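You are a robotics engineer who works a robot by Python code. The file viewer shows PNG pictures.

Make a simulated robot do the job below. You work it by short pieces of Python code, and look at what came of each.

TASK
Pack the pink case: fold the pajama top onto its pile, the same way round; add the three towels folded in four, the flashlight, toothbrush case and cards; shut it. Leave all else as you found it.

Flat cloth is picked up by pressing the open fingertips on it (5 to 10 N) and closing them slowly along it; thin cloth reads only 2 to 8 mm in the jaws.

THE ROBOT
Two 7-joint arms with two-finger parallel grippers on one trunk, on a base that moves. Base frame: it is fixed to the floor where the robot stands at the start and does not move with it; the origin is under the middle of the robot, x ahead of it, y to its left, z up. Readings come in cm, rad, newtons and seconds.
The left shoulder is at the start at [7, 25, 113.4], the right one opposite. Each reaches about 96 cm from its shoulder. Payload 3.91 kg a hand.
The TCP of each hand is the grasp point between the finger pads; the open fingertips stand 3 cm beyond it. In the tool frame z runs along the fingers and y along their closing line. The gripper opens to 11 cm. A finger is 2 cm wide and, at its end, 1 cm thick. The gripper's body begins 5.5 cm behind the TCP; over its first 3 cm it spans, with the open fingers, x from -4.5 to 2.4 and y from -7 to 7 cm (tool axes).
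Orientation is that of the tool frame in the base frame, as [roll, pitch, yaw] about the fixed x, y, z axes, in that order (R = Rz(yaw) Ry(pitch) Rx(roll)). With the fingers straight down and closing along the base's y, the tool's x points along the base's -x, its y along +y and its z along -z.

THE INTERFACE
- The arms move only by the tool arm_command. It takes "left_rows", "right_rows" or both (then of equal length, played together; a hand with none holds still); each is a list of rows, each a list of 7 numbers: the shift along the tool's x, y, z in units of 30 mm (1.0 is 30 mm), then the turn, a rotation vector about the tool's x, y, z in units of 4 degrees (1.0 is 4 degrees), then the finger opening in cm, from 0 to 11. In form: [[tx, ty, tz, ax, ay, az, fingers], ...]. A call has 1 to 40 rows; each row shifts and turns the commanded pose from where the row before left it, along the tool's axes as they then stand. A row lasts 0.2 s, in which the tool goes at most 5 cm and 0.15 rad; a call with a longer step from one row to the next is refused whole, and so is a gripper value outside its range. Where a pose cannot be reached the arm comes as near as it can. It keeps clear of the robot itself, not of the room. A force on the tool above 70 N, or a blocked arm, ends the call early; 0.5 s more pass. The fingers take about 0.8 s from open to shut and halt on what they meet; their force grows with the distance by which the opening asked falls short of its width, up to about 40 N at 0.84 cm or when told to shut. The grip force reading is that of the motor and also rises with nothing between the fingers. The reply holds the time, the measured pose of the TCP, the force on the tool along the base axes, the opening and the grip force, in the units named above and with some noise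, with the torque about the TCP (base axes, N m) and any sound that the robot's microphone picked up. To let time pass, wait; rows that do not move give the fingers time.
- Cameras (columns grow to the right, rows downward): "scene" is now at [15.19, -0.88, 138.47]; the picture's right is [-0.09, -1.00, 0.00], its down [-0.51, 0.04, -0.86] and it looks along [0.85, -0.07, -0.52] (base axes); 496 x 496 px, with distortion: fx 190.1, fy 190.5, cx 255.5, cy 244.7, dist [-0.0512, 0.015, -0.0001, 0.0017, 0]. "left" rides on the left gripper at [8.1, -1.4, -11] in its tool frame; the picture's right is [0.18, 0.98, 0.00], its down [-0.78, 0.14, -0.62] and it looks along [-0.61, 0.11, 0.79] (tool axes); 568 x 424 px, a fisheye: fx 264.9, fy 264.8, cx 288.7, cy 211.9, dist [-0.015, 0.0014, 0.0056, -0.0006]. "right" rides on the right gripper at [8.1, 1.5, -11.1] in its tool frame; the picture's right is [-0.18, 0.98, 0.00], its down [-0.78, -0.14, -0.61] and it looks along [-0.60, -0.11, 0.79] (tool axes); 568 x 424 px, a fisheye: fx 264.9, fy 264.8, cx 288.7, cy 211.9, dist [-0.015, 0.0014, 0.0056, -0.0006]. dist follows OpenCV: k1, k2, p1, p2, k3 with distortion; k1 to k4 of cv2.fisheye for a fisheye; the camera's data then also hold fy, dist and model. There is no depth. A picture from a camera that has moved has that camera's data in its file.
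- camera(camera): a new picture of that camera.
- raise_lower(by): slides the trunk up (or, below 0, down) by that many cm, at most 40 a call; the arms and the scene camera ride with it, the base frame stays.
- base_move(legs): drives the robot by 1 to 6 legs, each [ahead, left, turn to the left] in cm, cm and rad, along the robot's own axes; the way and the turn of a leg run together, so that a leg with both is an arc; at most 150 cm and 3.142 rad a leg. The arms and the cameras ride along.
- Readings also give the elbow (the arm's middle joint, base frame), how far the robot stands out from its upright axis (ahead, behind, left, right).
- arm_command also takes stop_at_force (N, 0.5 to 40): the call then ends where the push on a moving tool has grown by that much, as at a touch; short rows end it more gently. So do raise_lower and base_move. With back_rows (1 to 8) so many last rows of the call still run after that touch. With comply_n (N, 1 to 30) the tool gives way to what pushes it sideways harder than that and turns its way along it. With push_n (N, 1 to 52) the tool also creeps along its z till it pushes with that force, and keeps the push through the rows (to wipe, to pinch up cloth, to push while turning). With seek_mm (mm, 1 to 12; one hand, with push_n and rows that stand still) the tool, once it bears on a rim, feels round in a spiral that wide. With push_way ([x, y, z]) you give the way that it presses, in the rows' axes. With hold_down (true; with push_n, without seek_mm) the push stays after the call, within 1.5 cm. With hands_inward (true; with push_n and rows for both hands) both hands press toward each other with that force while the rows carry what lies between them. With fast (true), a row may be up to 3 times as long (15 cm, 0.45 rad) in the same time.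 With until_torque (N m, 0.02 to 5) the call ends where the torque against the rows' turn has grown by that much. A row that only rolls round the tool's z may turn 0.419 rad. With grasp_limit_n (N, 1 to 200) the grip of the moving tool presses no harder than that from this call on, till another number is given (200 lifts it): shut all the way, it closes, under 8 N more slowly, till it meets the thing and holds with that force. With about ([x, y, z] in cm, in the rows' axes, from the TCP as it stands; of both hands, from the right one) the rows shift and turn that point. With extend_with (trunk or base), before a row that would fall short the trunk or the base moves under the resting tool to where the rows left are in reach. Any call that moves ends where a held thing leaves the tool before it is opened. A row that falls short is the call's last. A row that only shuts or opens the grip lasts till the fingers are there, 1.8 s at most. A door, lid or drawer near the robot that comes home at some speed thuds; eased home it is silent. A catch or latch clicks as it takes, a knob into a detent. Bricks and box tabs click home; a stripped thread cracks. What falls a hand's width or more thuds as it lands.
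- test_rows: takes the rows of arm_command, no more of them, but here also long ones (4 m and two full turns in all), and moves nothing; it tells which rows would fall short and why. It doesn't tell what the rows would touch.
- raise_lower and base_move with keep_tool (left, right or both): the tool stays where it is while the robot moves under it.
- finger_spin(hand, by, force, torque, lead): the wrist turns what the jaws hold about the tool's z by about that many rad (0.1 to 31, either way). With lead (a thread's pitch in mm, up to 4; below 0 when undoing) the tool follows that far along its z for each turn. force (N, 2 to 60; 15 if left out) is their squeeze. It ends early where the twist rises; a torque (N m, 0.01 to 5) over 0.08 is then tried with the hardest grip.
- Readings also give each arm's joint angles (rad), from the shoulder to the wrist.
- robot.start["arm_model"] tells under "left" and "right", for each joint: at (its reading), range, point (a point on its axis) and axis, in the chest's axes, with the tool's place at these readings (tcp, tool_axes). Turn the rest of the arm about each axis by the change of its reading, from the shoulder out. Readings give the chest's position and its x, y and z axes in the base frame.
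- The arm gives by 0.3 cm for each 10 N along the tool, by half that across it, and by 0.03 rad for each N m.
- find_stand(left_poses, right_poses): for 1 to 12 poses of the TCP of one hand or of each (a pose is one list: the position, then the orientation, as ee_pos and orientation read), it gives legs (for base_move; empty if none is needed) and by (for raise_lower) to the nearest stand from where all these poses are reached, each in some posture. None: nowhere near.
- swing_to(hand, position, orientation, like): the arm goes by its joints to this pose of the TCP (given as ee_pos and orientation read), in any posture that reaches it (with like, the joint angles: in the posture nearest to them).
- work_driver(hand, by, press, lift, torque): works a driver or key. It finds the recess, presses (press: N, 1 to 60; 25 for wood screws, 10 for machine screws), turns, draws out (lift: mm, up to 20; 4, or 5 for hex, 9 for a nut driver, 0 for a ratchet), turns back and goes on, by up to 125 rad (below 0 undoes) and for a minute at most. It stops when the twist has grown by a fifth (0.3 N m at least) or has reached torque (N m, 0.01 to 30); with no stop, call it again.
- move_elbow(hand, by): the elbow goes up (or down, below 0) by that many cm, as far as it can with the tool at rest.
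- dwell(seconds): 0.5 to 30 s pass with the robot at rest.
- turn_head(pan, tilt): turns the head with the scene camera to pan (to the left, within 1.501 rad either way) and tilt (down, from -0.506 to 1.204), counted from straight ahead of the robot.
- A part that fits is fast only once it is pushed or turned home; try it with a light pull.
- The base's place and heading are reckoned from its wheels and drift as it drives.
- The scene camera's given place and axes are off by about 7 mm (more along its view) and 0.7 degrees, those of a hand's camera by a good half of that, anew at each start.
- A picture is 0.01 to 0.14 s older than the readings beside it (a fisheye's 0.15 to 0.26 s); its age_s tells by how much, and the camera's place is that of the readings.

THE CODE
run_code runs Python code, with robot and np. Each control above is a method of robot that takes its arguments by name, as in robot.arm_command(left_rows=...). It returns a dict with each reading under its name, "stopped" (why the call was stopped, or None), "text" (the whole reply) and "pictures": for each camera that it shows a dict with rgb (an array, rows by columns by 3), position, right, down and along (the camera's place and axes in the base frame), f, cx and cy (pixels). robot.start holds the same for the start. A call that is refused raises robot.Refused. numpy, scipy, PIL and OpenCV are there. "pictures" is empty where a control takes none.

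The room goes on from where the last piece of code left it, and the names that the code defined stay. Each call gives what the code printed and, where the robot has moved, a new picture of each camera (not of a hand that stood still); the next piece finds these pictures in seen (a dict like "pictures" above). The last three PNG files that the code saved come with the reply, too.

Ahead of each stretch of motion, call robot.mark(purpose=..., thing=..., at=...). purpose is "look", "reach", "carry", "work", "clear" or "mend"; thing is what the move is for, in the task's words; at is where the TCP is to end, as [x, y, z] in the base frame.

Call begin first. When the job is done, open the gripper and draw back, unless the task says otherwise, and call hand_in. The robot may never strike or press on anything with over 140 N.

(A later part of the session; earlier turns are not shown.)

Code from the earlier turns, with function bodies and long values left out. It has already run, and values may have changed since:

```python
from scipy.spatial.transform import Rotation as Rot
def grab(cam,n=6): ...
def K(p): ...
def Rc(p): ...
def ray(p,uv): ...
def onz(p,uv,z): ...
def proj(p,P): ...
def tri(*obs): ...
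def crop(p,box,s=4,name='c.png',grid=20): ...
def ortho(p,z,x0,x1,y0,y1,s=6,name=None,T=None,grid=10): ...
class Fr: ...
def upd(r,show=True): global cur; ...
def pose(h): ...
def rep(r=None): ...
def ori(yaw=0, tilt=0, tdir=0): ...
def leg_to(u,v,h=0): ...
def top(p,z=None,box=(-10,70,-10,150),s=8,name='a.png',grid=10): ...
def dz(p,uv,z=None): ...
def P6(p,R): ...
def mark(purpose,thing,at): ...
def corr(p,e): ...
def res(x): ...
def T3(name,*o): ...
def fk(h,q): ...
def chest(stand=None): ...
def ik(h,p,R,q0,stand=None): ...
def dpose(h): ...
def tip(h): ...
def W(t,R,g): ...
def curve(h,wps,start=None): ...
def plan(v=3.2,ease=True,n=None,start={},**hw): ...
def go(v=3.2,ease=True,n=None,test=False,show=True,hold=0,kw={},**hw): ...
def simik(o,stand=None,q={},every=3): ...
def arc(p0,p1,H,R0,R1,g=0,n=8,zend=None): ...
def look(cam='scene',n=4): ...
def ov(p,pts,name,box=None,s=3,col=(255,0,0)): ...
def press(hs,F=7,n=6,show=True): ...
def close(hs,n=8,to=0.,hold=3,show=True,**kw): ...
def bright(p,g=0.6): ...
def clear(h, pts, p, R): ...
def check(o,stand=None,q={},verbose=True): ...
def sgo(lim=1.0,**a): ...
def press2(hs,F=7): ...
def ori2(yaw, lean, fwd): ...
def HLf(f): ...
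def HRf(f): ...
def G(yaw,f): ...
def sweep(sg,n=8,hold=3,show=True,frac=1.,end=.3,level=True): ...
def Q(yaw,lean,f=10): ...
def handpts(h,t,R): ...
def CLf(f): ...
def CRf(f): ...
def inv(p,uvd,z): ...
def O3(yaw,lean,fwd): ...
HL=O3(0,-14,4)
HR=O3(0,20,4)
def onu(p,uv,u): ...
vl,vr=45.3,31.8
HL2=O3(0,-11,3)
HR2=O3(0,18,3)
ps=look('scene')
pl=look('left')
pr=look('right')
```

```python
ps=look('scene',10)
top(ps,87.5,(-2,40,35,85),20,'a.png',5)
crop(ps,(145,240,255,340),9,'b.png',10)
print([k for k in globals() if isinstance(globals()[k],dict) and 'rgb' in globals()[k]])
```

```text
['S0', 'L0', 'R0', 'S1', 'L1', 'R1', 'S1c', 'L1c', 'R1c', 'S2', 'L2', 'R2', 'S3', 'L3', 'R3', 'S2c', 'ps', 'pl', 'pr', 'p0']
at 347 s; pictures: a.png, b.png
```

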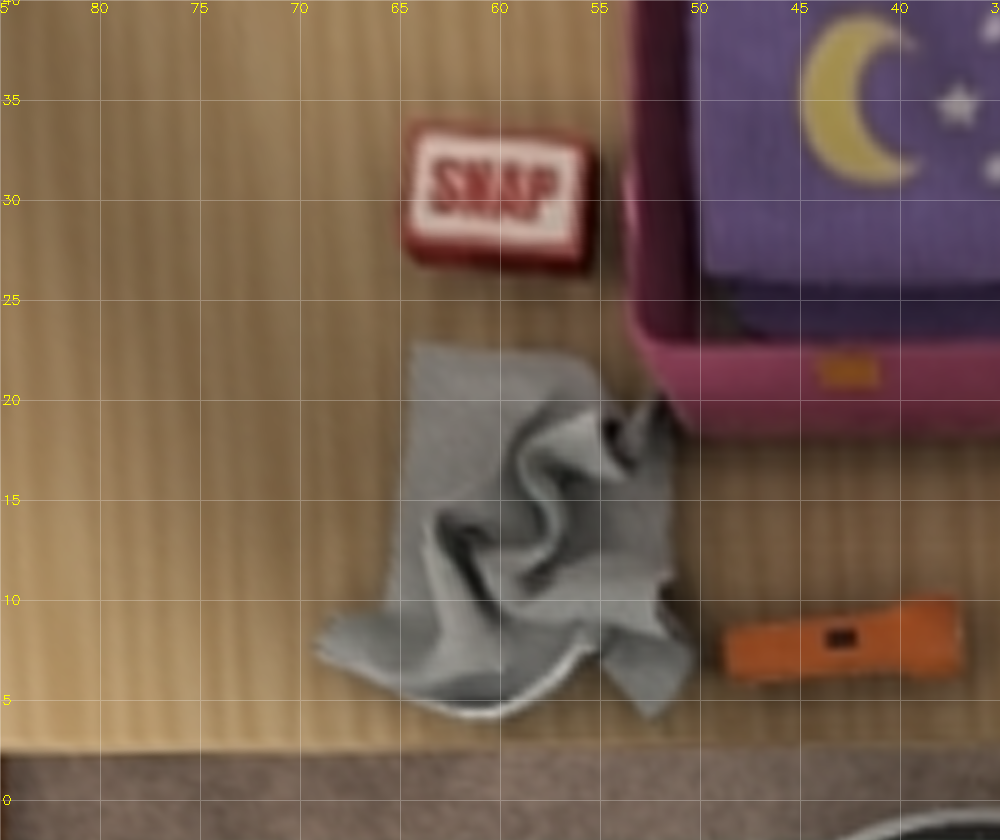

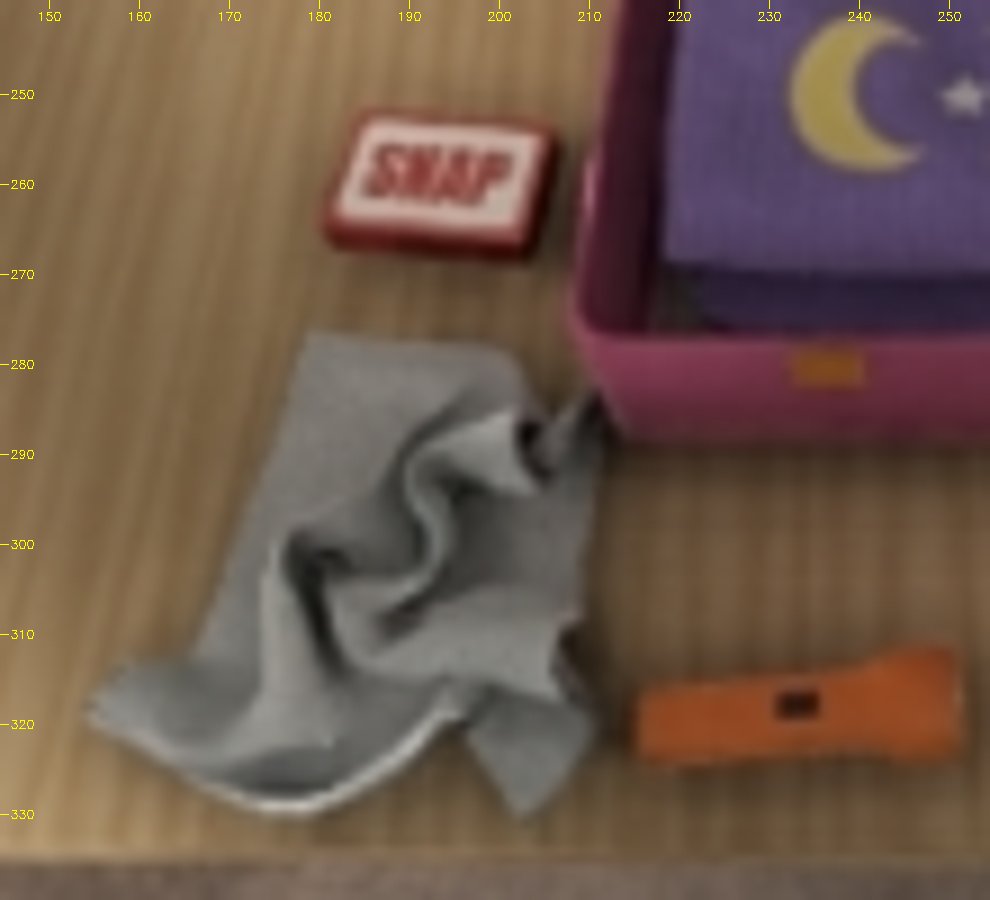

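```python
from scipy.spatial import cKDTree
def hcloud(h):
    s=1 if h=='right' else -1
    g=lambda a,b:np.linspace(a,b,max(2,int(abs(b-a)/1.0)+1))
    P=[[x,y,z] for x in g(-4.5,2.6) for y in g(-7.5,7.5) for z in g(-11,-5.5)]
    P+=[[x,y*s,z] for x in g(6,10.8) for y in g(-1,4) for z in g(-13,-8.5)]
    P+=[[x,1.5*s,z] for x in g(2,8) for z in g(-16,-12)]
    P+=[[4.6*np.cos(a),4.6*np.sin(a),z] for a in np.linspace(0,6.28,24) for z in g(-25,-11)]
    P+=[[x,y,z] for x in(-1,1) for y in g(-3,3) for z in g(-5.5,3)]
    return np.array(P)
HC={h:hcloud(h) for h in('left','right')}
def hgap(o):
    n=len(next(iter(o.values()))['P']); out=[]
    for i in range(n):
        X={}
        for h in HC:
            p,R=(o[h]['P'][i],o[h]['R'][i]) if h in o else dpose(h)
            X[h]=HC[h]@R.T+p
        out.append(cKDTree(X['left']).query(X['right'])[0].min())
    print('hand gap min %.1f at %d; end %.1f'%(min(out),np.argmin(out),out[-1])); return min(out)
def Y(lean,fwd,yaw=0): return Rot.from_euler('z',yaw,degrees=True).as_matrix()@Rot.from_euler('x',lean,degrees=True).as_matrix()@G(0,fwd)
print(Y(10,0)[:,2],Y(0,10)[:,2])
wl=[W((36,46,104),O3(25,-12,0),3.4),W((27,32,104),Y(-8,-6),3.4)]
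wr=[W((30,27,104),O3(35,16,10),3.4),W((9,27,102),Y(4,14),3.4)]
o=go(test=True,left=wl,right=wr); m,g,out=check(o); hgap(o)
q={h:out[h][-1][0] for h in out}
for stand in [(-24,76,0,131.5),(-26,76,0,131.5)]:
    st={'left':(wl[-1][0]+[stand[0]+21.6,40,0],wl[-1][1],3),'right':(wr[-1][0]+[stand[0]+21.6,40,0],wr[-1][1],3)}
    o2=plan(3,start=st,left=[W((21,63,87),Y(4,-6),3),W((30,80,110),Y(0,-6),0),W((35,95,116),Y(0,-6),0),W((35,80,100),Y(0,-6),0),W((35,95,88),Y(-35,-6),0)],right=[W((8,67,88),Y(4,14),3),W((12,80,110),Y(0,14),0),W((13,95,116),Y(0,14),0),W((13,80,100),Y(0,14),0),W((13,95,88),Y(-35,14),0)])
    check(o2,stand,q); hgap(o2); simik(o2,stand,q,every=6)
```

```text
[ 0.    0.17 -0.98] [ 0.17  0.   -0.98]
19 rows; right hand would fall short: row 17, 18, 19 (row 17: joint 4 at its end (1 is at the shoulder); short by 2.1 cm and 0.087 rad; the last pose is in reach with the trunk moved by 10.0 cm; with extend_with the robot looks for a place from which the rows are in reach)
left {'lid': (2.5, 0)} ikerr 0.0 end q [ 1.33  0.29 -1.45  1.78  1.48 -1.54  1.45] el [ 23.  71. 123.]
right {'lid': (1.7, 0)} ikerr 2.9 end q [ 1.75  0.4  -2.07  2.5  -1.98  1.28 -0.95] el [ 23.  -2. 137.]
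arm gap 17.5 at 0
hand gap min 3.9 at 16; end 7.1
left {'desk': (3.9, 39)} ikerr 0.0 end q [ 0.93  0.77 -1.26  1.44  1.75 -1.14  0.41] el [  7. 128. 114.]
right {'desk': (3.6, 39)} ikerr 2.5 end q [ 1.   -0.39 -1.78  1.28 -2.24  2.   -1.49] el [ 13.  68. 112.]
arm gap 14.5 at 9
hand gap min 1.6 at 9; end 10.7
l 0 [ 25.  72. 107.] [ 1.33  0.31 -1.45  1.79  1.48 -1.54  1.45] e=0.0 el [ 21. 111. 123.]
l 6 [22. 64. 91.] [ 1.17  0.01 -1.67  1.48  1.28 -1.46  1.51] e=0.0 el [ 20. 100. 116.]
l 12 [24. 67. 97.] [ 1.26  0.1  -1.61  1.58  1.36 -1.56  1.49] e=0.0 el [ 21. 103. 119.]
l 18 [ 30.  80. 113.] [ 1.46  0.41 -1.42  1.71  1.59 -1.72  1.3 ] e=0.0 el [ 20. 115. 128.]
l 24 [ 35.  95. 119.] [ 1.53  0.66 -1.35  1.66  1.65 -1.82  1.01] e=0.0 el [ 16. 124. 131.]
l 30 [ 35.  81. 105.] [ 1.36  0.37 -1.47  1.52  1.47 -1.63  1.15] e=0.0 el [ 20. 114. 124.]
l 36 [35. 89. 94.] [ 1.06  0.65 -1.36  1.53  1.56 -1.21  0.75] e=0.0 el [ 12. 124. 116.]
l 39 [35. 97. 90.] [ 0.93  0.77 -1.26  1.44  1.75 -1.14  0.41] e=0.0 el [  7. 128. 114.]
r 0 [  6.  67. 105.] [ 1.8   0.35 -2.11  2.5  -1.98  1.21 -0.92] e=2.5 el [ 20.  39. 140.]
r 6 [ 7. 67. 92.] [ 1.56  0.3  -2.39  2.39 -2.49  1.17 -0.74] e=0.0 el [ 22.  41. 130.]
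r 12 [ 9. 70. 98.] [ 1.71  0.24 -2.25  2.39 -2.22  1.17 -0.81] e=0.0 el [ 22.  43. 136.]
r 18 [ 11.  80. 113.] [ 1.96  0.1  -1.85  2.23 -1.62  1.27 -1.03] e=0.0 el [ 20.  49. 146.]
r 24 [ 12.  95. 119.] [ 1.99 -0.2  -1.7   1.81 -1.44  1.37 -1.15] e=0.0 el [ 18.  61. 147.]
r 30 [ 12.  81. 105.] [ 1.84  0.03 -2.01  2.17 -1.81  1.19 -0.96] e=0.0 el [ 22.  52. 142.]
r 36 [12. 89. 94.] [ 1.58 -0.39 -2.15  1.62 -1.64  1.49 -1.16] e=0.0 el [ 19.  68. 131.]
r 39 [12. 97. 90.] [ 1.   -0.39 -1.78  1.28 -2.24  2.   -1.49] e=2.3 el [ 13.  68. 112.]
gap [19, 19, 18, 16, 15, 15, 15, 14, 14, 14, 14, 14, 15, 15, 16, 17, 17, 18, 19, 19, 20, 21, 21, 20, 19, 20, 21, 22, 23, 23, 23, 23, 23, 23, 23, 23, 21, 20, 19, 19]
left {'desk': (3.9, 39)} ikerr 0.0 end q [ 0.94  0.73 -1.24  1.37  1.76 -1.17  0.38] el [  6. 126. 114.]
right {'desk': (3.6, 39)} ikerr 2.5 end q [ 0.99 -0.39 -1.76  1.24 -2.28  2.   -1.55] el [ 11.  68. 112.]
arm gap 14.3 at 9
hand gap min 1.5 at 9; end 10.7
l 0 [ 23.  72. 107.] [ 1.33  0.31 -1.45  1.79  1.48 -1.54  1.45] e=0.0 el [ 19. 111. 123.]
l 6 [21. 64. 91.] [ 1.17  0.01 -1.66  1.43  1.29 -1.46  1.46] e=0.0 el [ 18.  99. 116.]
l 12 [24. 67. 98.] [ 1.27  0.1  -1.6   1.52  1.37 -1.55  1.44] e=0.0 el [ 19. 103. 120.]
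l 18 [ 30.  80. 113.] [ 1.46  0.39 -1.42  1.64  1.58 -1.72  1.25] e=0.0 el [ 18. 114. 128.]
l 24 [ 35.  95. 119.] [ 1.53  0.63 -1.36  1.58  1.63 -1.82  0.96] e=0.0 el [ 14. 123. 131.]
l 30 [ 35.  81. 105.] [ 1.37  0.34 -1.48  1.45  1.48 -1.62  1.1 ] e=0.0 el [ 19. 113. 124.]
l 36 [35. 89. 94.] [ 1.07  0.61 -1.35  1.46  1.58 -1.23  0.71] e=0.0 el [ 11. 122. 116.]
l 39 [35. 97. 90.] [ 0.94  0.73 -1.24  1.37  1.76 -1.17  0.38] e=0.0 el [  6. 126. 114.]
r 0 [  4.  67. 105.] [ 1.8   0.35 -2.11  2.5  -1.98  1.21 -0.92] e=2.5 el [ 18.  39. 140.]
r 6 [ 7. 67. 92.] [ 1.57  0.32 -2.38  2.36 -2.47  1.13 -0.79] e=0.0 el [ 19.  40. 130.]
r 12 [ 9. 70. 98.] [ 1.73  0.26 -2.25  2.35 -2.18  1.12 -0.88] e=0.0 el [ 20.  42. 137.]
r 18 [ 11.  80. 113.] [ 1.98  0.11 -1.88  2.18 -1.6   1.24 -1.09] e=0.0 el [ 18.  49. 147.]
r 24 [ 12.  95. 119.] [ 2.01 -0.19 -1.73  1.78 -1.42  1.34 -1.21] e=0.0 el [ 16.  60. 148.]
r 30 [ 12.  81. 105.] [ 1.86  0.05 -2.04  2.13 -1.79  1.16 -1.02] e=0.0 el [ 20.  51. 142.]
r 36 [12. 89. 94.] [ 1.6  -0.39 -2.17  1.59 -1.61  1.45 -1.21] e=0.0 el [ 17.  68. 132.]
r 39 [12. 97. 90.] [ 0.99 -0.39 -1.76  1.24 -2.28  2.   -1.55] e=2.1 el [ 11.  68. 112.]
gap [19, 19, 18, 16, 16, 15, 15, 14, 14, 14, 14, 14, 14, 15, 16, 16, 17, 18, 19, 19, 20, 21, 21, 20, 20, 21, 22, 23, 23, 23, 23, 23, 23, 23, 23, 22, 21, 19, 18, 18]
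at 347 s; pictures: scene
```

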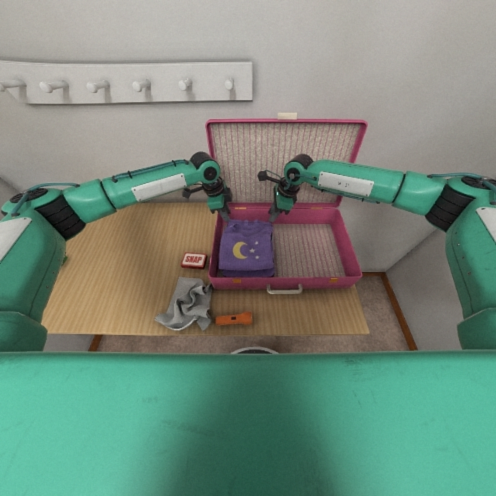

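```python
wl=[W((38,45,103),O3(25,-12,0),3.2),W((30.5,29,103),Y(-6,-6),3.2)]
wr=[W((29,25,103),O3(35,16,10),3.2),W((13,25,101),Y(6,10),3.2)]
o=go(test=True,left=wl,right=wr); m,g,out=check(o); hg=hgap(o)
if hg>3:
    mark('reach','grey towel',(26,68,106))
    sgo(left=wl,right=wr,show=False)
    r=upd(robot.base_move(legs=[leg_to(-26,76)]))
    ps=look('scene'); pl=look('left'); pr=look('right')
    top(ps,87,(-2,40,40,90),20,'a.png',5); crop(bright(pl,.8),(100,0,480,300),2.6,'b.png',20); crop(bright(pr,.8),(100,0,480,300),2.6,'c.png',20)
```

```text
19 rows; every row is in reach
left {'lid': (2.5, 0)} ikerr 0.0 end q [ 1.34  0.18 -1.46  1.59  1.47 -1.56  1.37] el [ 24.  67. 123.]
right {'lid': (1.7, 0)} ikerr 0.4 end q [ 1.52  0.7  -1.88  2.5  -2.06  1.36 -1.25] el [ 18. -13. 129.]
arm gap 17.5 at 0
hand gap min 3.5 at 16; end 5.7
left {'lid': (2.5, 0)} ikerr 0.0 end q [ 1.34  0.18 -1.46  1.59  1.47 -1.56  1.37] el [ 24.  67. 123.]
right {'lid': (1.7, 0)} ikerr 0.4 end q [ 1.52  0.7  -1.88  2.5  -2.06  1.36 -1.25] el [ 18. -13. 129.]
arm gap 17.5 at 0
t=354.9 stopped=None
 l uvz=[ 26.12  68.09 105.96] z=[-0.11 -0.1  -0.99] y=[ 0.02  0.99 -0.1 ] F=[-0.24 -0.2   0.1 ] w=3.31 g=0.0 q=[ 1.35  0.19 -1.47  1.61  1.47 -1.56  1.38] el=[ 20. 106. 123.]
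 r uvz=[  7.96  63.56 103.73] z=[ 0.18  0.1  -0.98] y=[0.01 0.99 0.1 ] F=[-0.06 -0.13 -0.2 ] w=3.27 g=0.0 q=[ 1.49  0.71 -1.86  2.52 -2.09  1.38 -1.24] el=[ 12.  26. 128.]
 base uv=[-26.64  75.33] h=0.004 chestz=131.6 out=[59.0, 29.0, 37.0, 57.0]
 > stops so far: 1
at 355 s; pictures: scene, right, left, a.png, b.png, c.png
```

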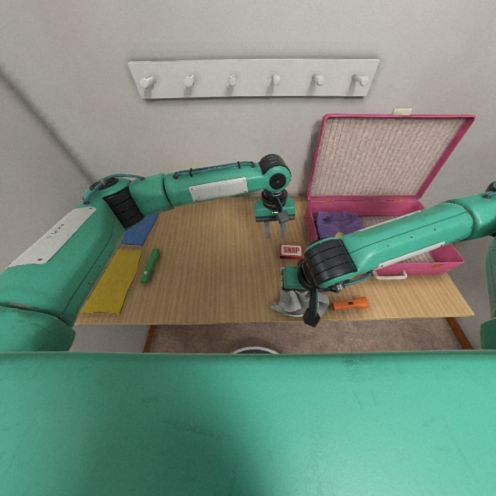

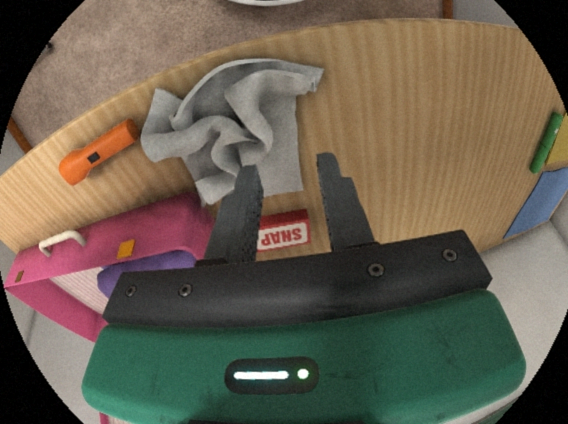

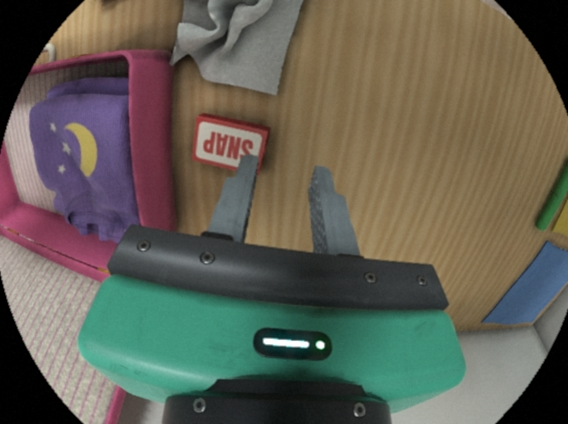

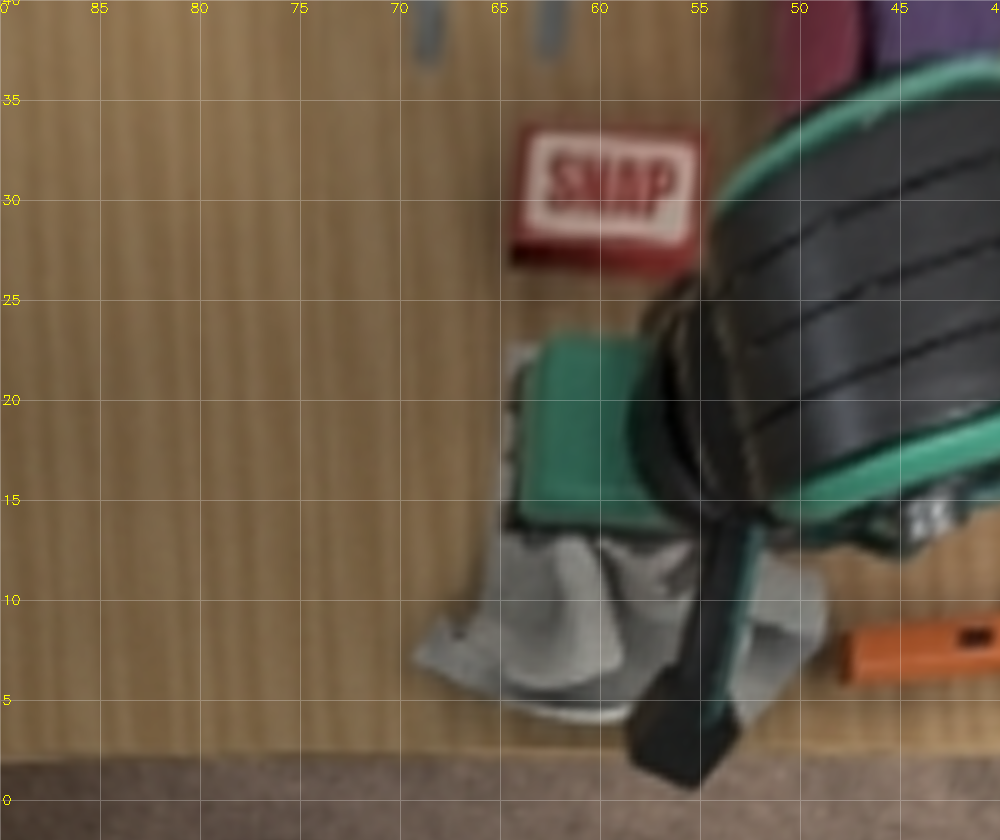

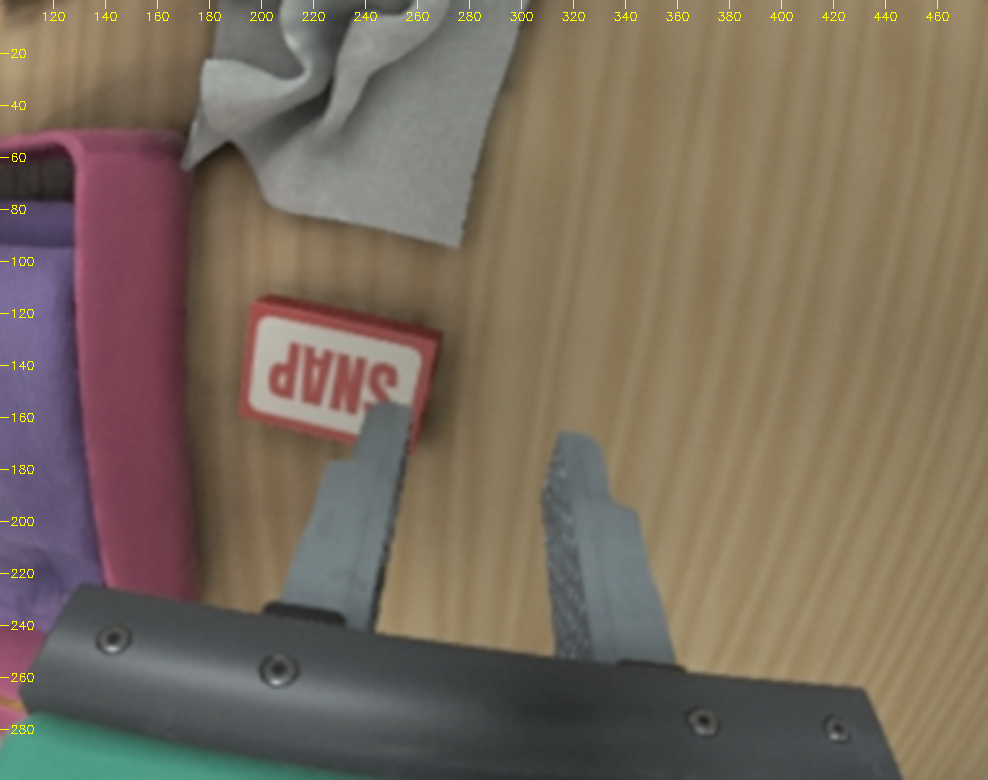

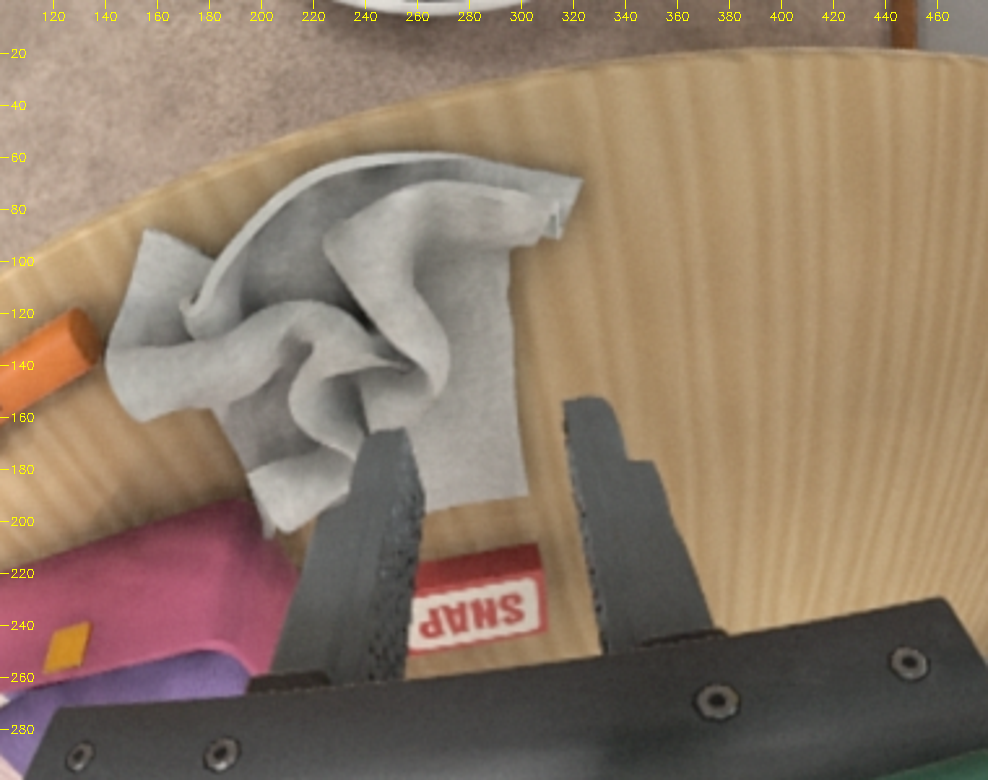

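```python
pr=look('right',10); ps=look('scene',10)
crop(pr,(240,40,350,120),9,'a.png',10); crop(ps,(260,280,340,330),12,'b.png',5)
T3('far-left',(pl,(276,94)),(pr,(302.5,190)))
print(dz(pl,(276,94),86.6),dz(pr,(302.5,190),86.6),dz(pr,(296,100),86.6),dz(pl,(300,10),86.6))
for z in(86.6,88,89): print(z,dz(pr,(323.5,68),z),dz(pr,(315,91),z),dz(pr,(300,64),z))
top(pr,87,(0,26,48,74),36,'c.png',2)
```

```text
far-left [22.86 64.83 86.84] [0.07, 0.07]
[22.9  64.73 86.6 ] [23.07 64.91 86.6 ] [ 9.88 66.37 86.6 ] [12.25 65.74 86.6 ]
86.6 [ 6.84 69.83 86.6 ] [ 9.29 68.55 86.6 ] [ 5.92 67.51 86.6 ]
88 [ 6.38 69.53 88.  ] [ 8.7  68.33 88.  ] [ 5.51 67.34 88.  ]
89 [ 6.05 69.32 89.  ] [ 8.28 68.16 89.  ] [ 5.22 67.21 89.  ]
at 355 s; pictures: a.png, b.png, c.png
```

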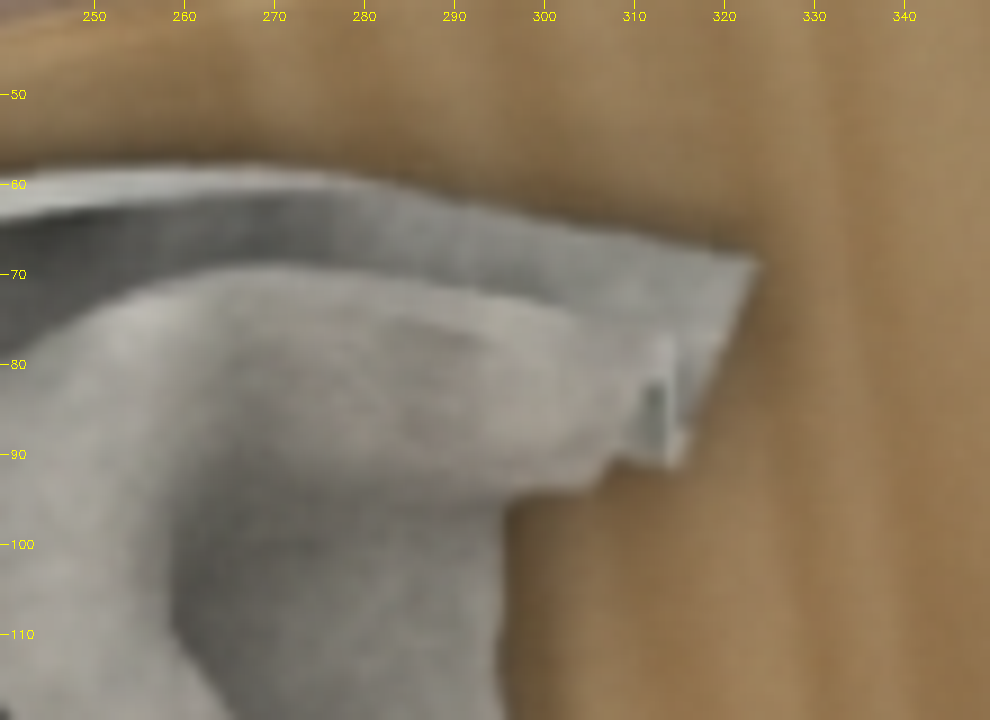

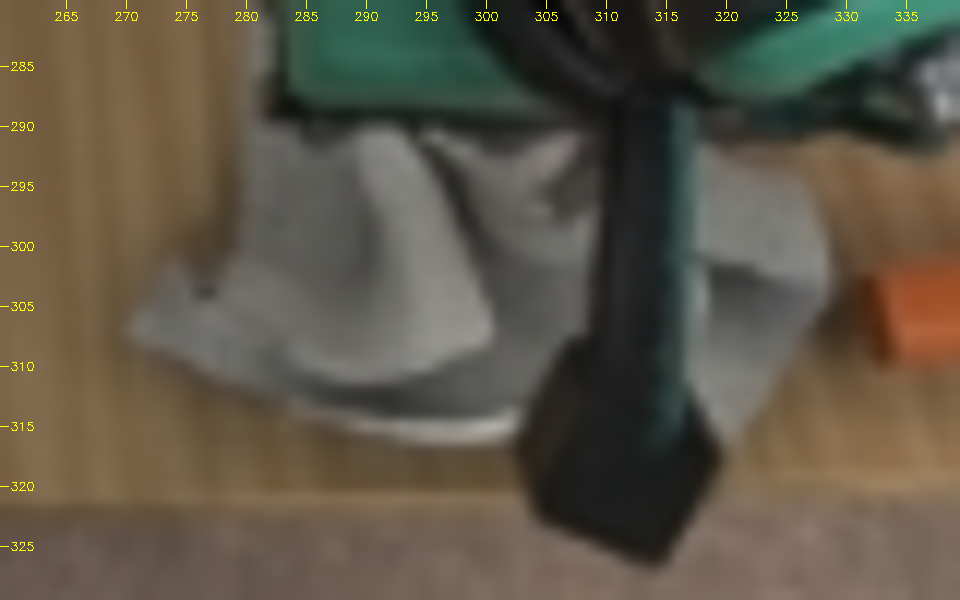

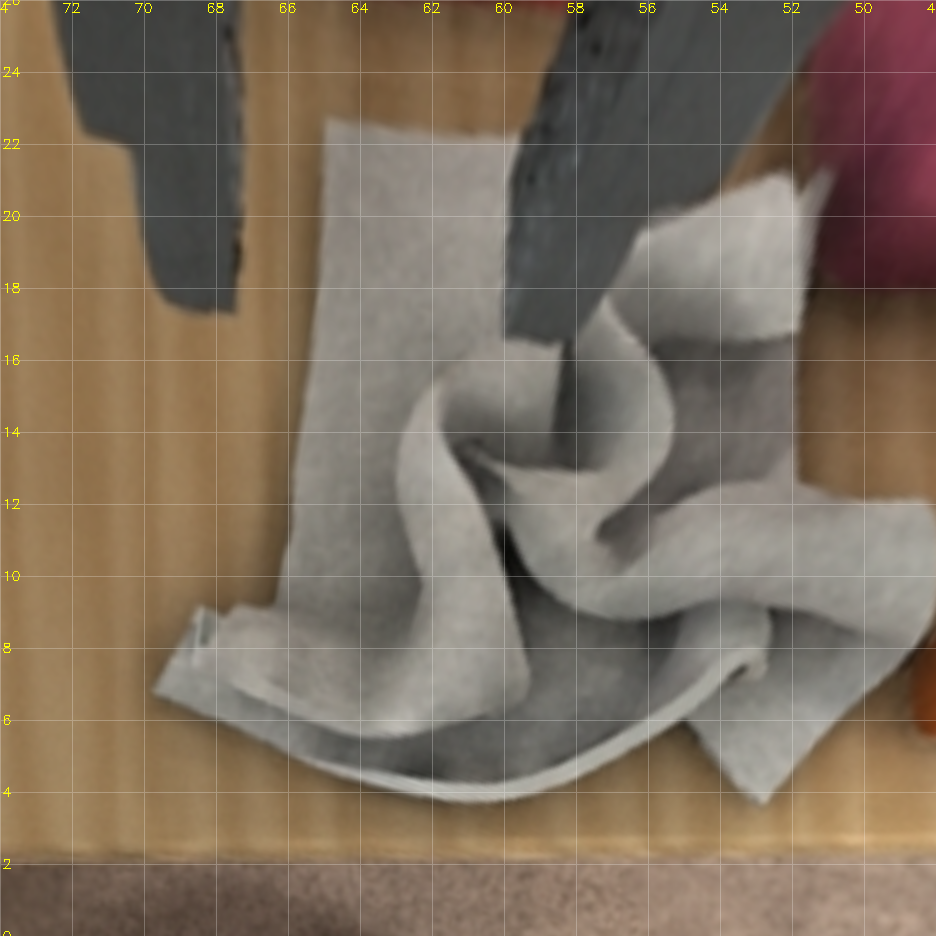

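```python
GL=Y(-3,-9); PR=Y(0,0)
wl=[W((22.5,64.2,93),GL,3.2),W((21.4,63.5,88.5),GL,3.2),W((21.4,63.5,87.1),GL,3.2)]
wr=[W((6.8,68.3,93),Y(2,4),0.4),W((6.6,69.0,88.7),PR,0),W((6.6,69.0,87.3),PR,0)]
o=go(v=2.2,test=True,left=wl,right=wr); m,g,out=check(o); hg=hgap(o)
if hg>1.8:
    mark('reach','grey towel',(21.4,63.5,90))
    sgo(v=2.2,left=wl,right=wr)
    pl=look('left'); pr=look('right')
    crop(bright(pl,.8),(200,80,400,240),5,'b.png',20); crop(bright(pr,.8),(200,80,400,240),5,'c.png',20)
```

```text
10 rows; every row is in reach
left {} ikerr 0.0 end q [ 1.14  0.05 -1.63  1.41  1.32 -1.4   1.38] el [ 17. 100. 115.]
right {} ikerr 0.2 end q [ 1.26  0.45 -1.99  2.19 -2.13  1.31 -1.27] el [ 16.  35. 120.]
arm gap 16.2 at 10
hand gap min 1.5 at 9; end 1.5
at 355 s; pictures: scene
```

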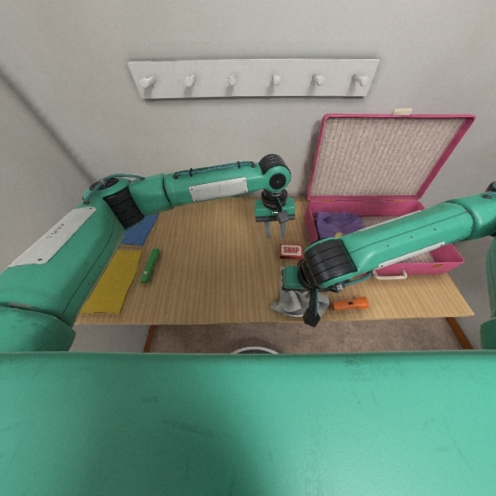

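```python
GL=Y(-3,-13); PR=Y(0,1)
wl=[W((22.5,64.2,93),GL,3.2),W((21.3,63.5,88.7),GL,3.2),W((21.3,63.5,87.3),GL,3.2)]
wr=[W((6.8,68.3,93),Y(2,4),0.4),W((6.6,69.0,88.7),PR,0),W((6.6,69.0,87.3),PR,0)]
o=go(v=2.2,test=True,left=wl,right=wr); m,g,out=check(o); hg=hgap(o)
if hg>1.8:
    mark('reach','grey towel',(21.4,63.5,90))
    sgo(v=2.2,left=wl,right=wr)
    pl=look('left'); pr=look('right')
    crop(bright(pl,.8),(200,80,400,240),5,'b.png',20); crop(bright(pr,.8),(200,80,400,240),5,'c.png',20)
```

```text
10 rows; every row is in reach
left {'desk': (7.9, 10)} ikerr 0.0 end q [ 1.13  0.04 -1.61  1.37  1.39 -1.43  1.33] el [ 17. 100. 115.]
right {} ikerr 0.2 end q [ 1.26  0.45 -1.99  2.2  -2.16  1.32 -1.25] el [ 16.  35. 120.]
arm gap 16.3 at 9
hand gap min 2.5 at 9; end 2.5
left {'desk': (7.9, 10)} ikerr 0.0 end q [ 1.13  0.04 -1.61  1.37  1.39 -1.43  1.33] el [ 17. 100. 115.]
right {} ikerr 0.2 end q [ 1.26  0.45 -1.99  2.2  -2.16  1.32 -1.25] el [ 16.  35. 120.]
arm gap 16.3 at 9
t=357.5 stopped=None
 l uvz=[22.01 63.63 90.17] z=[-0.23 -0.05 -0.97] y=[ 0.    1.   -0.05] F=[ 0.01 -0.32  0.2 ] w=3.31 g=0.1 q=[ 1.13  0.04 -1.61  1.38  1.38 -1.44  1.34] el=[ 17. 100. 114.]
 r uvz=[ 6.49 68.93 90.35] z=[ 0.02  0.   -1.  ] y=[-0.  1.  0.] F=[-0.37 -0.14 -0.4 ] w=0.00 g=31.0 q=[ 1.25  0.46 -1.98  2.21 -2.17  1.34 -1.25] el=[ 15.  35. 119.]
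 base uv=[-26.64  75.34] h=0.004 chestz=131.5 out=[58.0, 29.0, 32.0, 49.0]
 > left joints allow a turn about the tool's z of: [4.189, -1.745] | right joints allow a turn about the tool's z of: [4.887, -2.094] | stops so far: 1
at 358 s; pictures: scene, right, left, b.png, c.png
```

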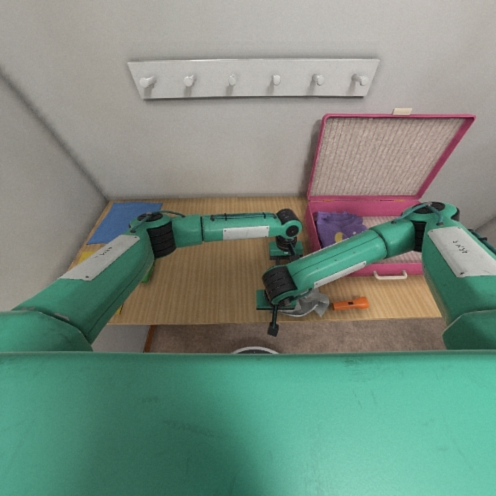

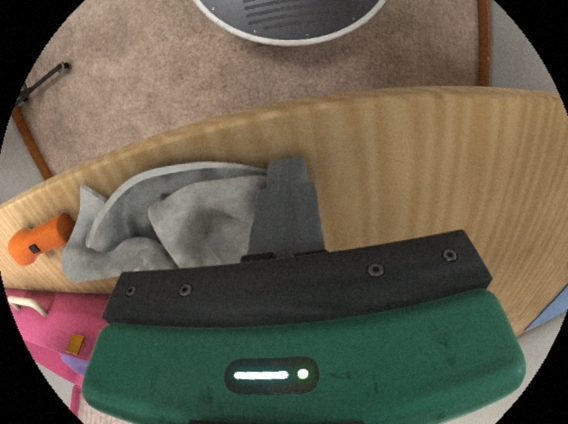

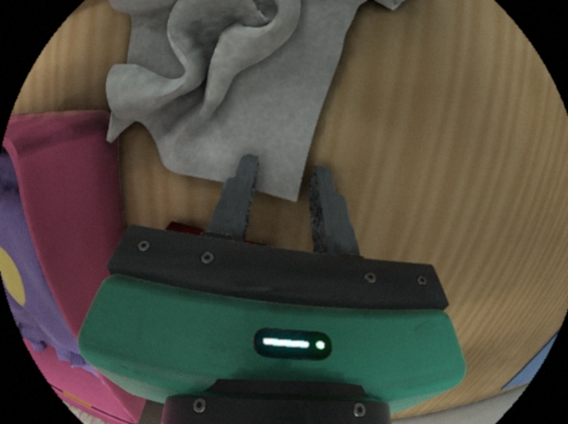

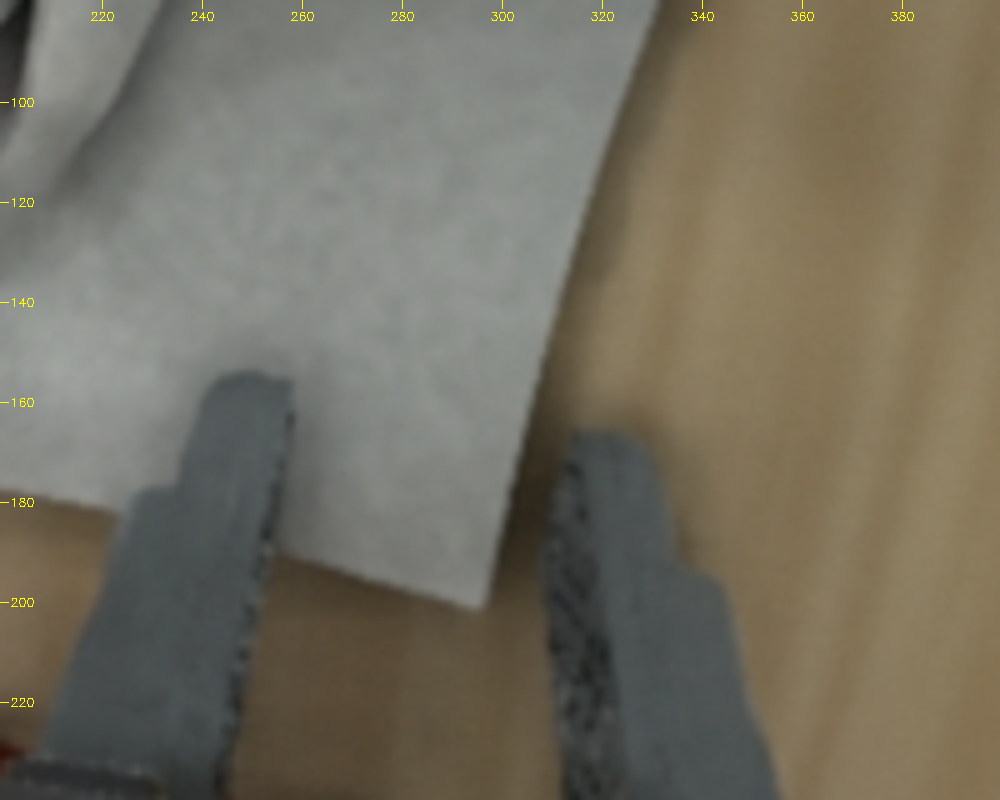

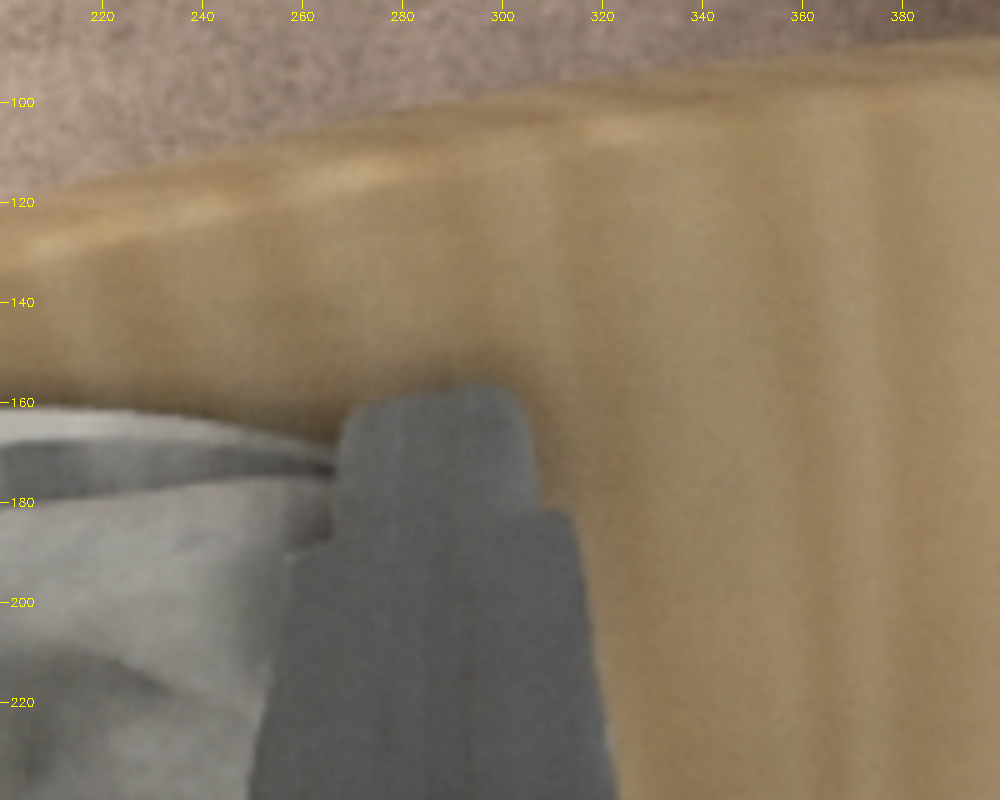

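```python
mark('work','grey towel',(26,81,93))
press2(['left','right'],6)
sweep({'left':-1},n=8,hold=3)
print(tip('left'),tip('right'))
GL2=Y(-3,-10,25)
r=sgo(v=1.8,kw=dict(stop_at_force=5),left=[W((21.6,64,89),GL,0),W((23.5,71,90),Y(-3,-12,12),0),W((26,79.5,89.8),GL2,0)])
ps=look('scene'); pl=look('left'); pr=look('right')
top(ps,87,(-2,40,40,90),20,'a.png',5); crop(bright(pl,.8),(100,0,480,300),2.6,'b.png',20); crop(bright(pr,.8),(60,80,440,300),2.6,'c.png',20)
```

```text
pressed [('left', array([21.32, 63.45, 86.72]), 6.0), ('right', array([ 6.79, 69.02, 86.38]), 4.1)]
t=361.9 stopped=None
 l uvz=[22.02 62.23 89.72] z=[-0.23 -0.05 -0.97] y=[-0.    1.   -0.05] F=[-1.37  1.62  7.3 ] w=0.39 g=40.0 q=[ 1.12  0.   -1.61  1.33  1.38 -1.44  1.33] el=[ 17.  99. 114.]
 r uvz=[ 6.71 69.   89.38] z=[ 0.02  0.   -1.  ] y=[-0.  1.  0.] F=[0.32 0.01 3.6 ] w=0.00 g=30.6 q=[ 1.24  0.45 -1.99  2.19 -2.19  1.32 -1.26] el=[ 15.  35. 119.]
 base uv=[-26.64  75.33] h=0.004 chestz=131.5 out=[58.0, 29.0, 31.0, 49.0]
 > left joints allow a turn about the tool's z of: [4.189, -1.745] | stops so far: 1
[21.33 62.08 86.8 ] [ 6.78 69.01 86.38]
left {'desk': (7.4, 0)} ikerr 0.0 end q [ 1.14  0.44 -1.53  1.64  1.35 -1.39  1.62] el [ 15. 116. 116.]
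arm gap 16.6 at 4
t=370.6 stopped=None
 l uvz=[26.41 79.77 92.45] z=[-0.13 -0.13 -0.98] y=[-0.42  0.91 -0.06] F=[-0.52 -0.31  0.3 ] w=0.37 g=39.8 q=[ 1.13  0.45 -1.52  1.66  1.33 -1.39  1.63] el=[ 14. 116. 116.]
 r uvz=[ 6.73 69.01 89.37] z=[ 0.02  0.   -1.  ] y=[-0.  1.  0.] F=[-0.43 -0.27  4.8 ] w=0.00 g=30.9 q=[ 1.24  0.45 -1.99  2.19 -2.19  1.32 -1.26] el=[ 15.  35. 119.]
 base uv=[-26.64  75.34] h=0.004 chestz=131.6 out=[61.0, 29.0, 48.0, 49.0]
 > left joints allow a turn about the tool's z of: [4.538, -1.396] | stops so far: 1
at 371 s; pictures: scene, right, left, a.png, b.png, c.png
```

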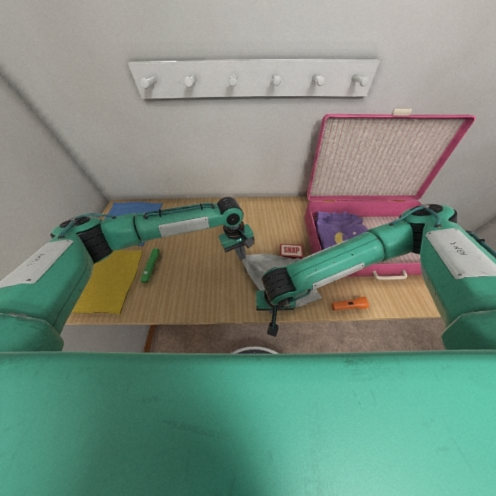

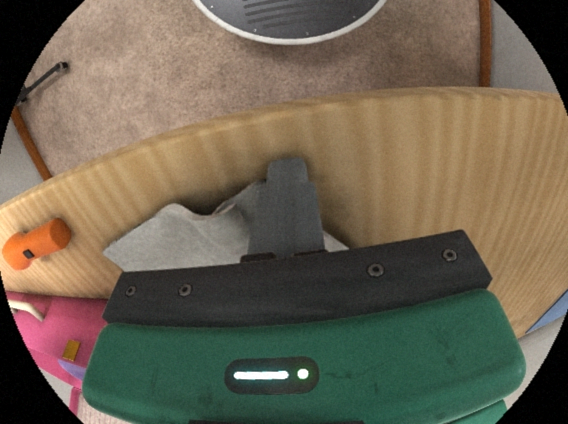

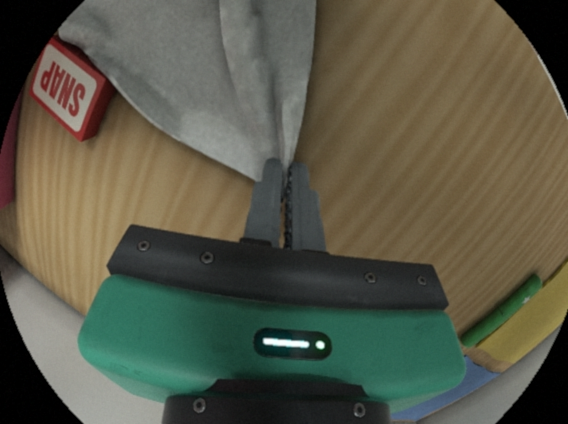

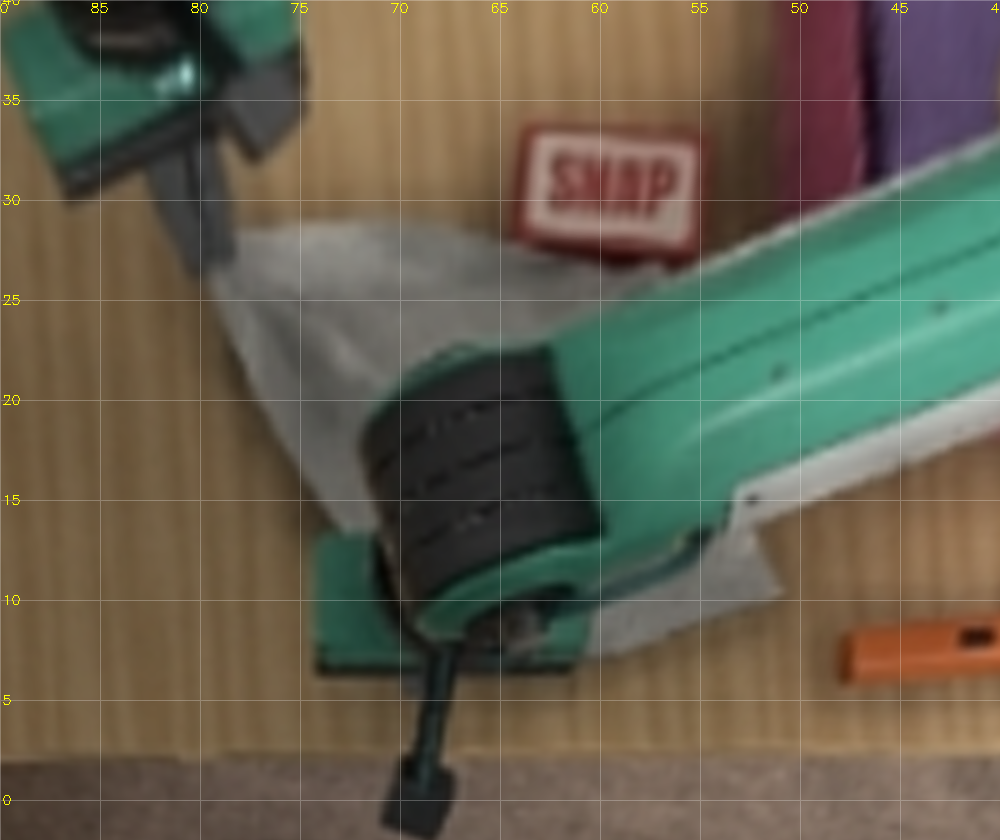

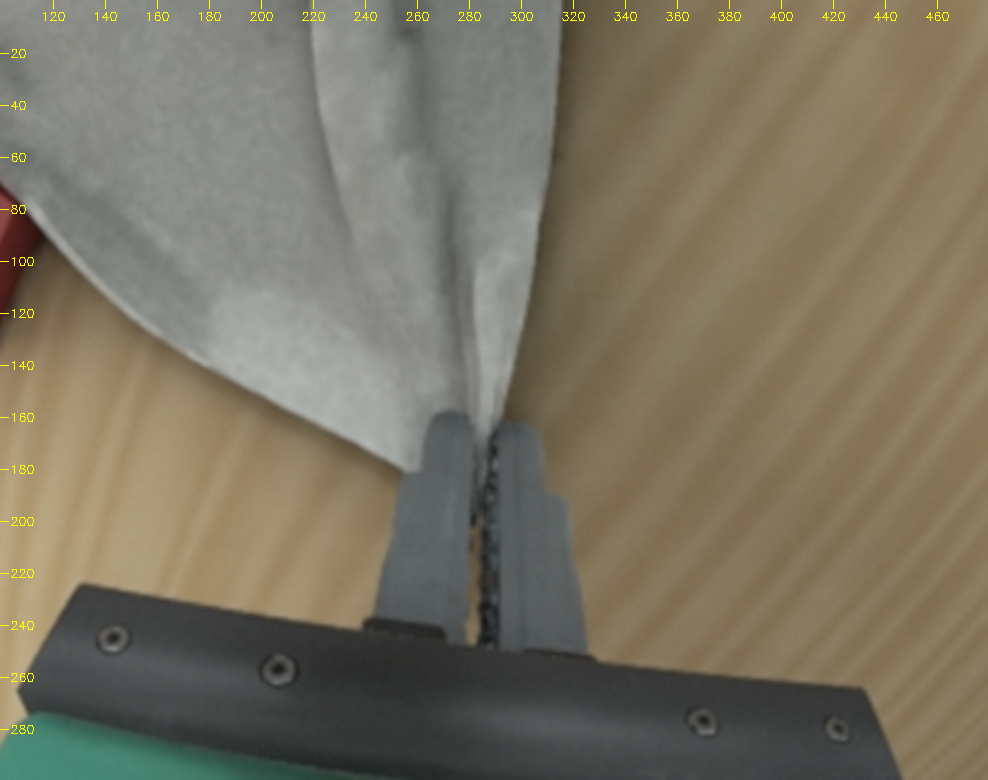

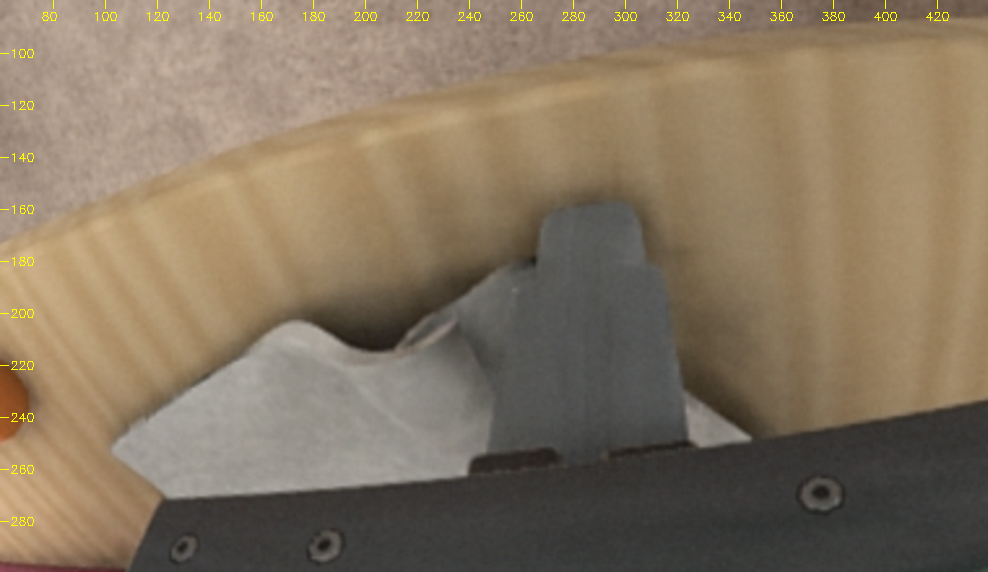

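```python
mark('reach','grey towel',(8,68,93))
r=sgo(v=1.6,right=[W((6.7,69,88.5),Y(0,1),0.6),W((6.8,68.5,92),Y(-3,6,25),3.2)])
pr=look('right')
crop(bright(pr,.8),(100,60,420,260),3,'c.png',20); top(pr,86.7,(0,26,48,80),30,'a.png',2)
```

```text
right {} ikerr 0.0 end q [ 1.4   0.43 -2.03  2.32 -2.17  1.36 -1.56] el [ 17.  35. 124.]
arm gap 22.3 at 0
t=373.5 stopped=None
 l uvz=[26.41 79.77 92.45] z=[-0.13 -0.13 -0.98] y=[-0.42  0.91 -0.06] F=[-0.24 -0.2   0.5 ] w=0.37 g=40.0 q=[ 1.13  0.45 -1.52  1.66  1.33 -1.39  1.63] el=[ 14. 116. 116.]
 r uvz=[ 6.49 68.62 94.74] z=[ 0.11 -0.   -0.99] y=[-0.42  0.91 -0.05] F=[-0.17 -0.39 -0.4 ] w=3.20 g=0.1 q=[ 1.39  0.43 -2.03  2.32 -2.17  1.37 -1.56] el=[ 17.  36. 124.]
 base uv=[-26.64  75.34] h=0.004 chestz=131.6 out=[61.0, 29.0, 48.0, 48.0]
 > right joints allow a turn about the tool's z of: [5.236, -1.92] | stops so far: 1
at 373 s; pictures: scene, right, c.png, a.png
```

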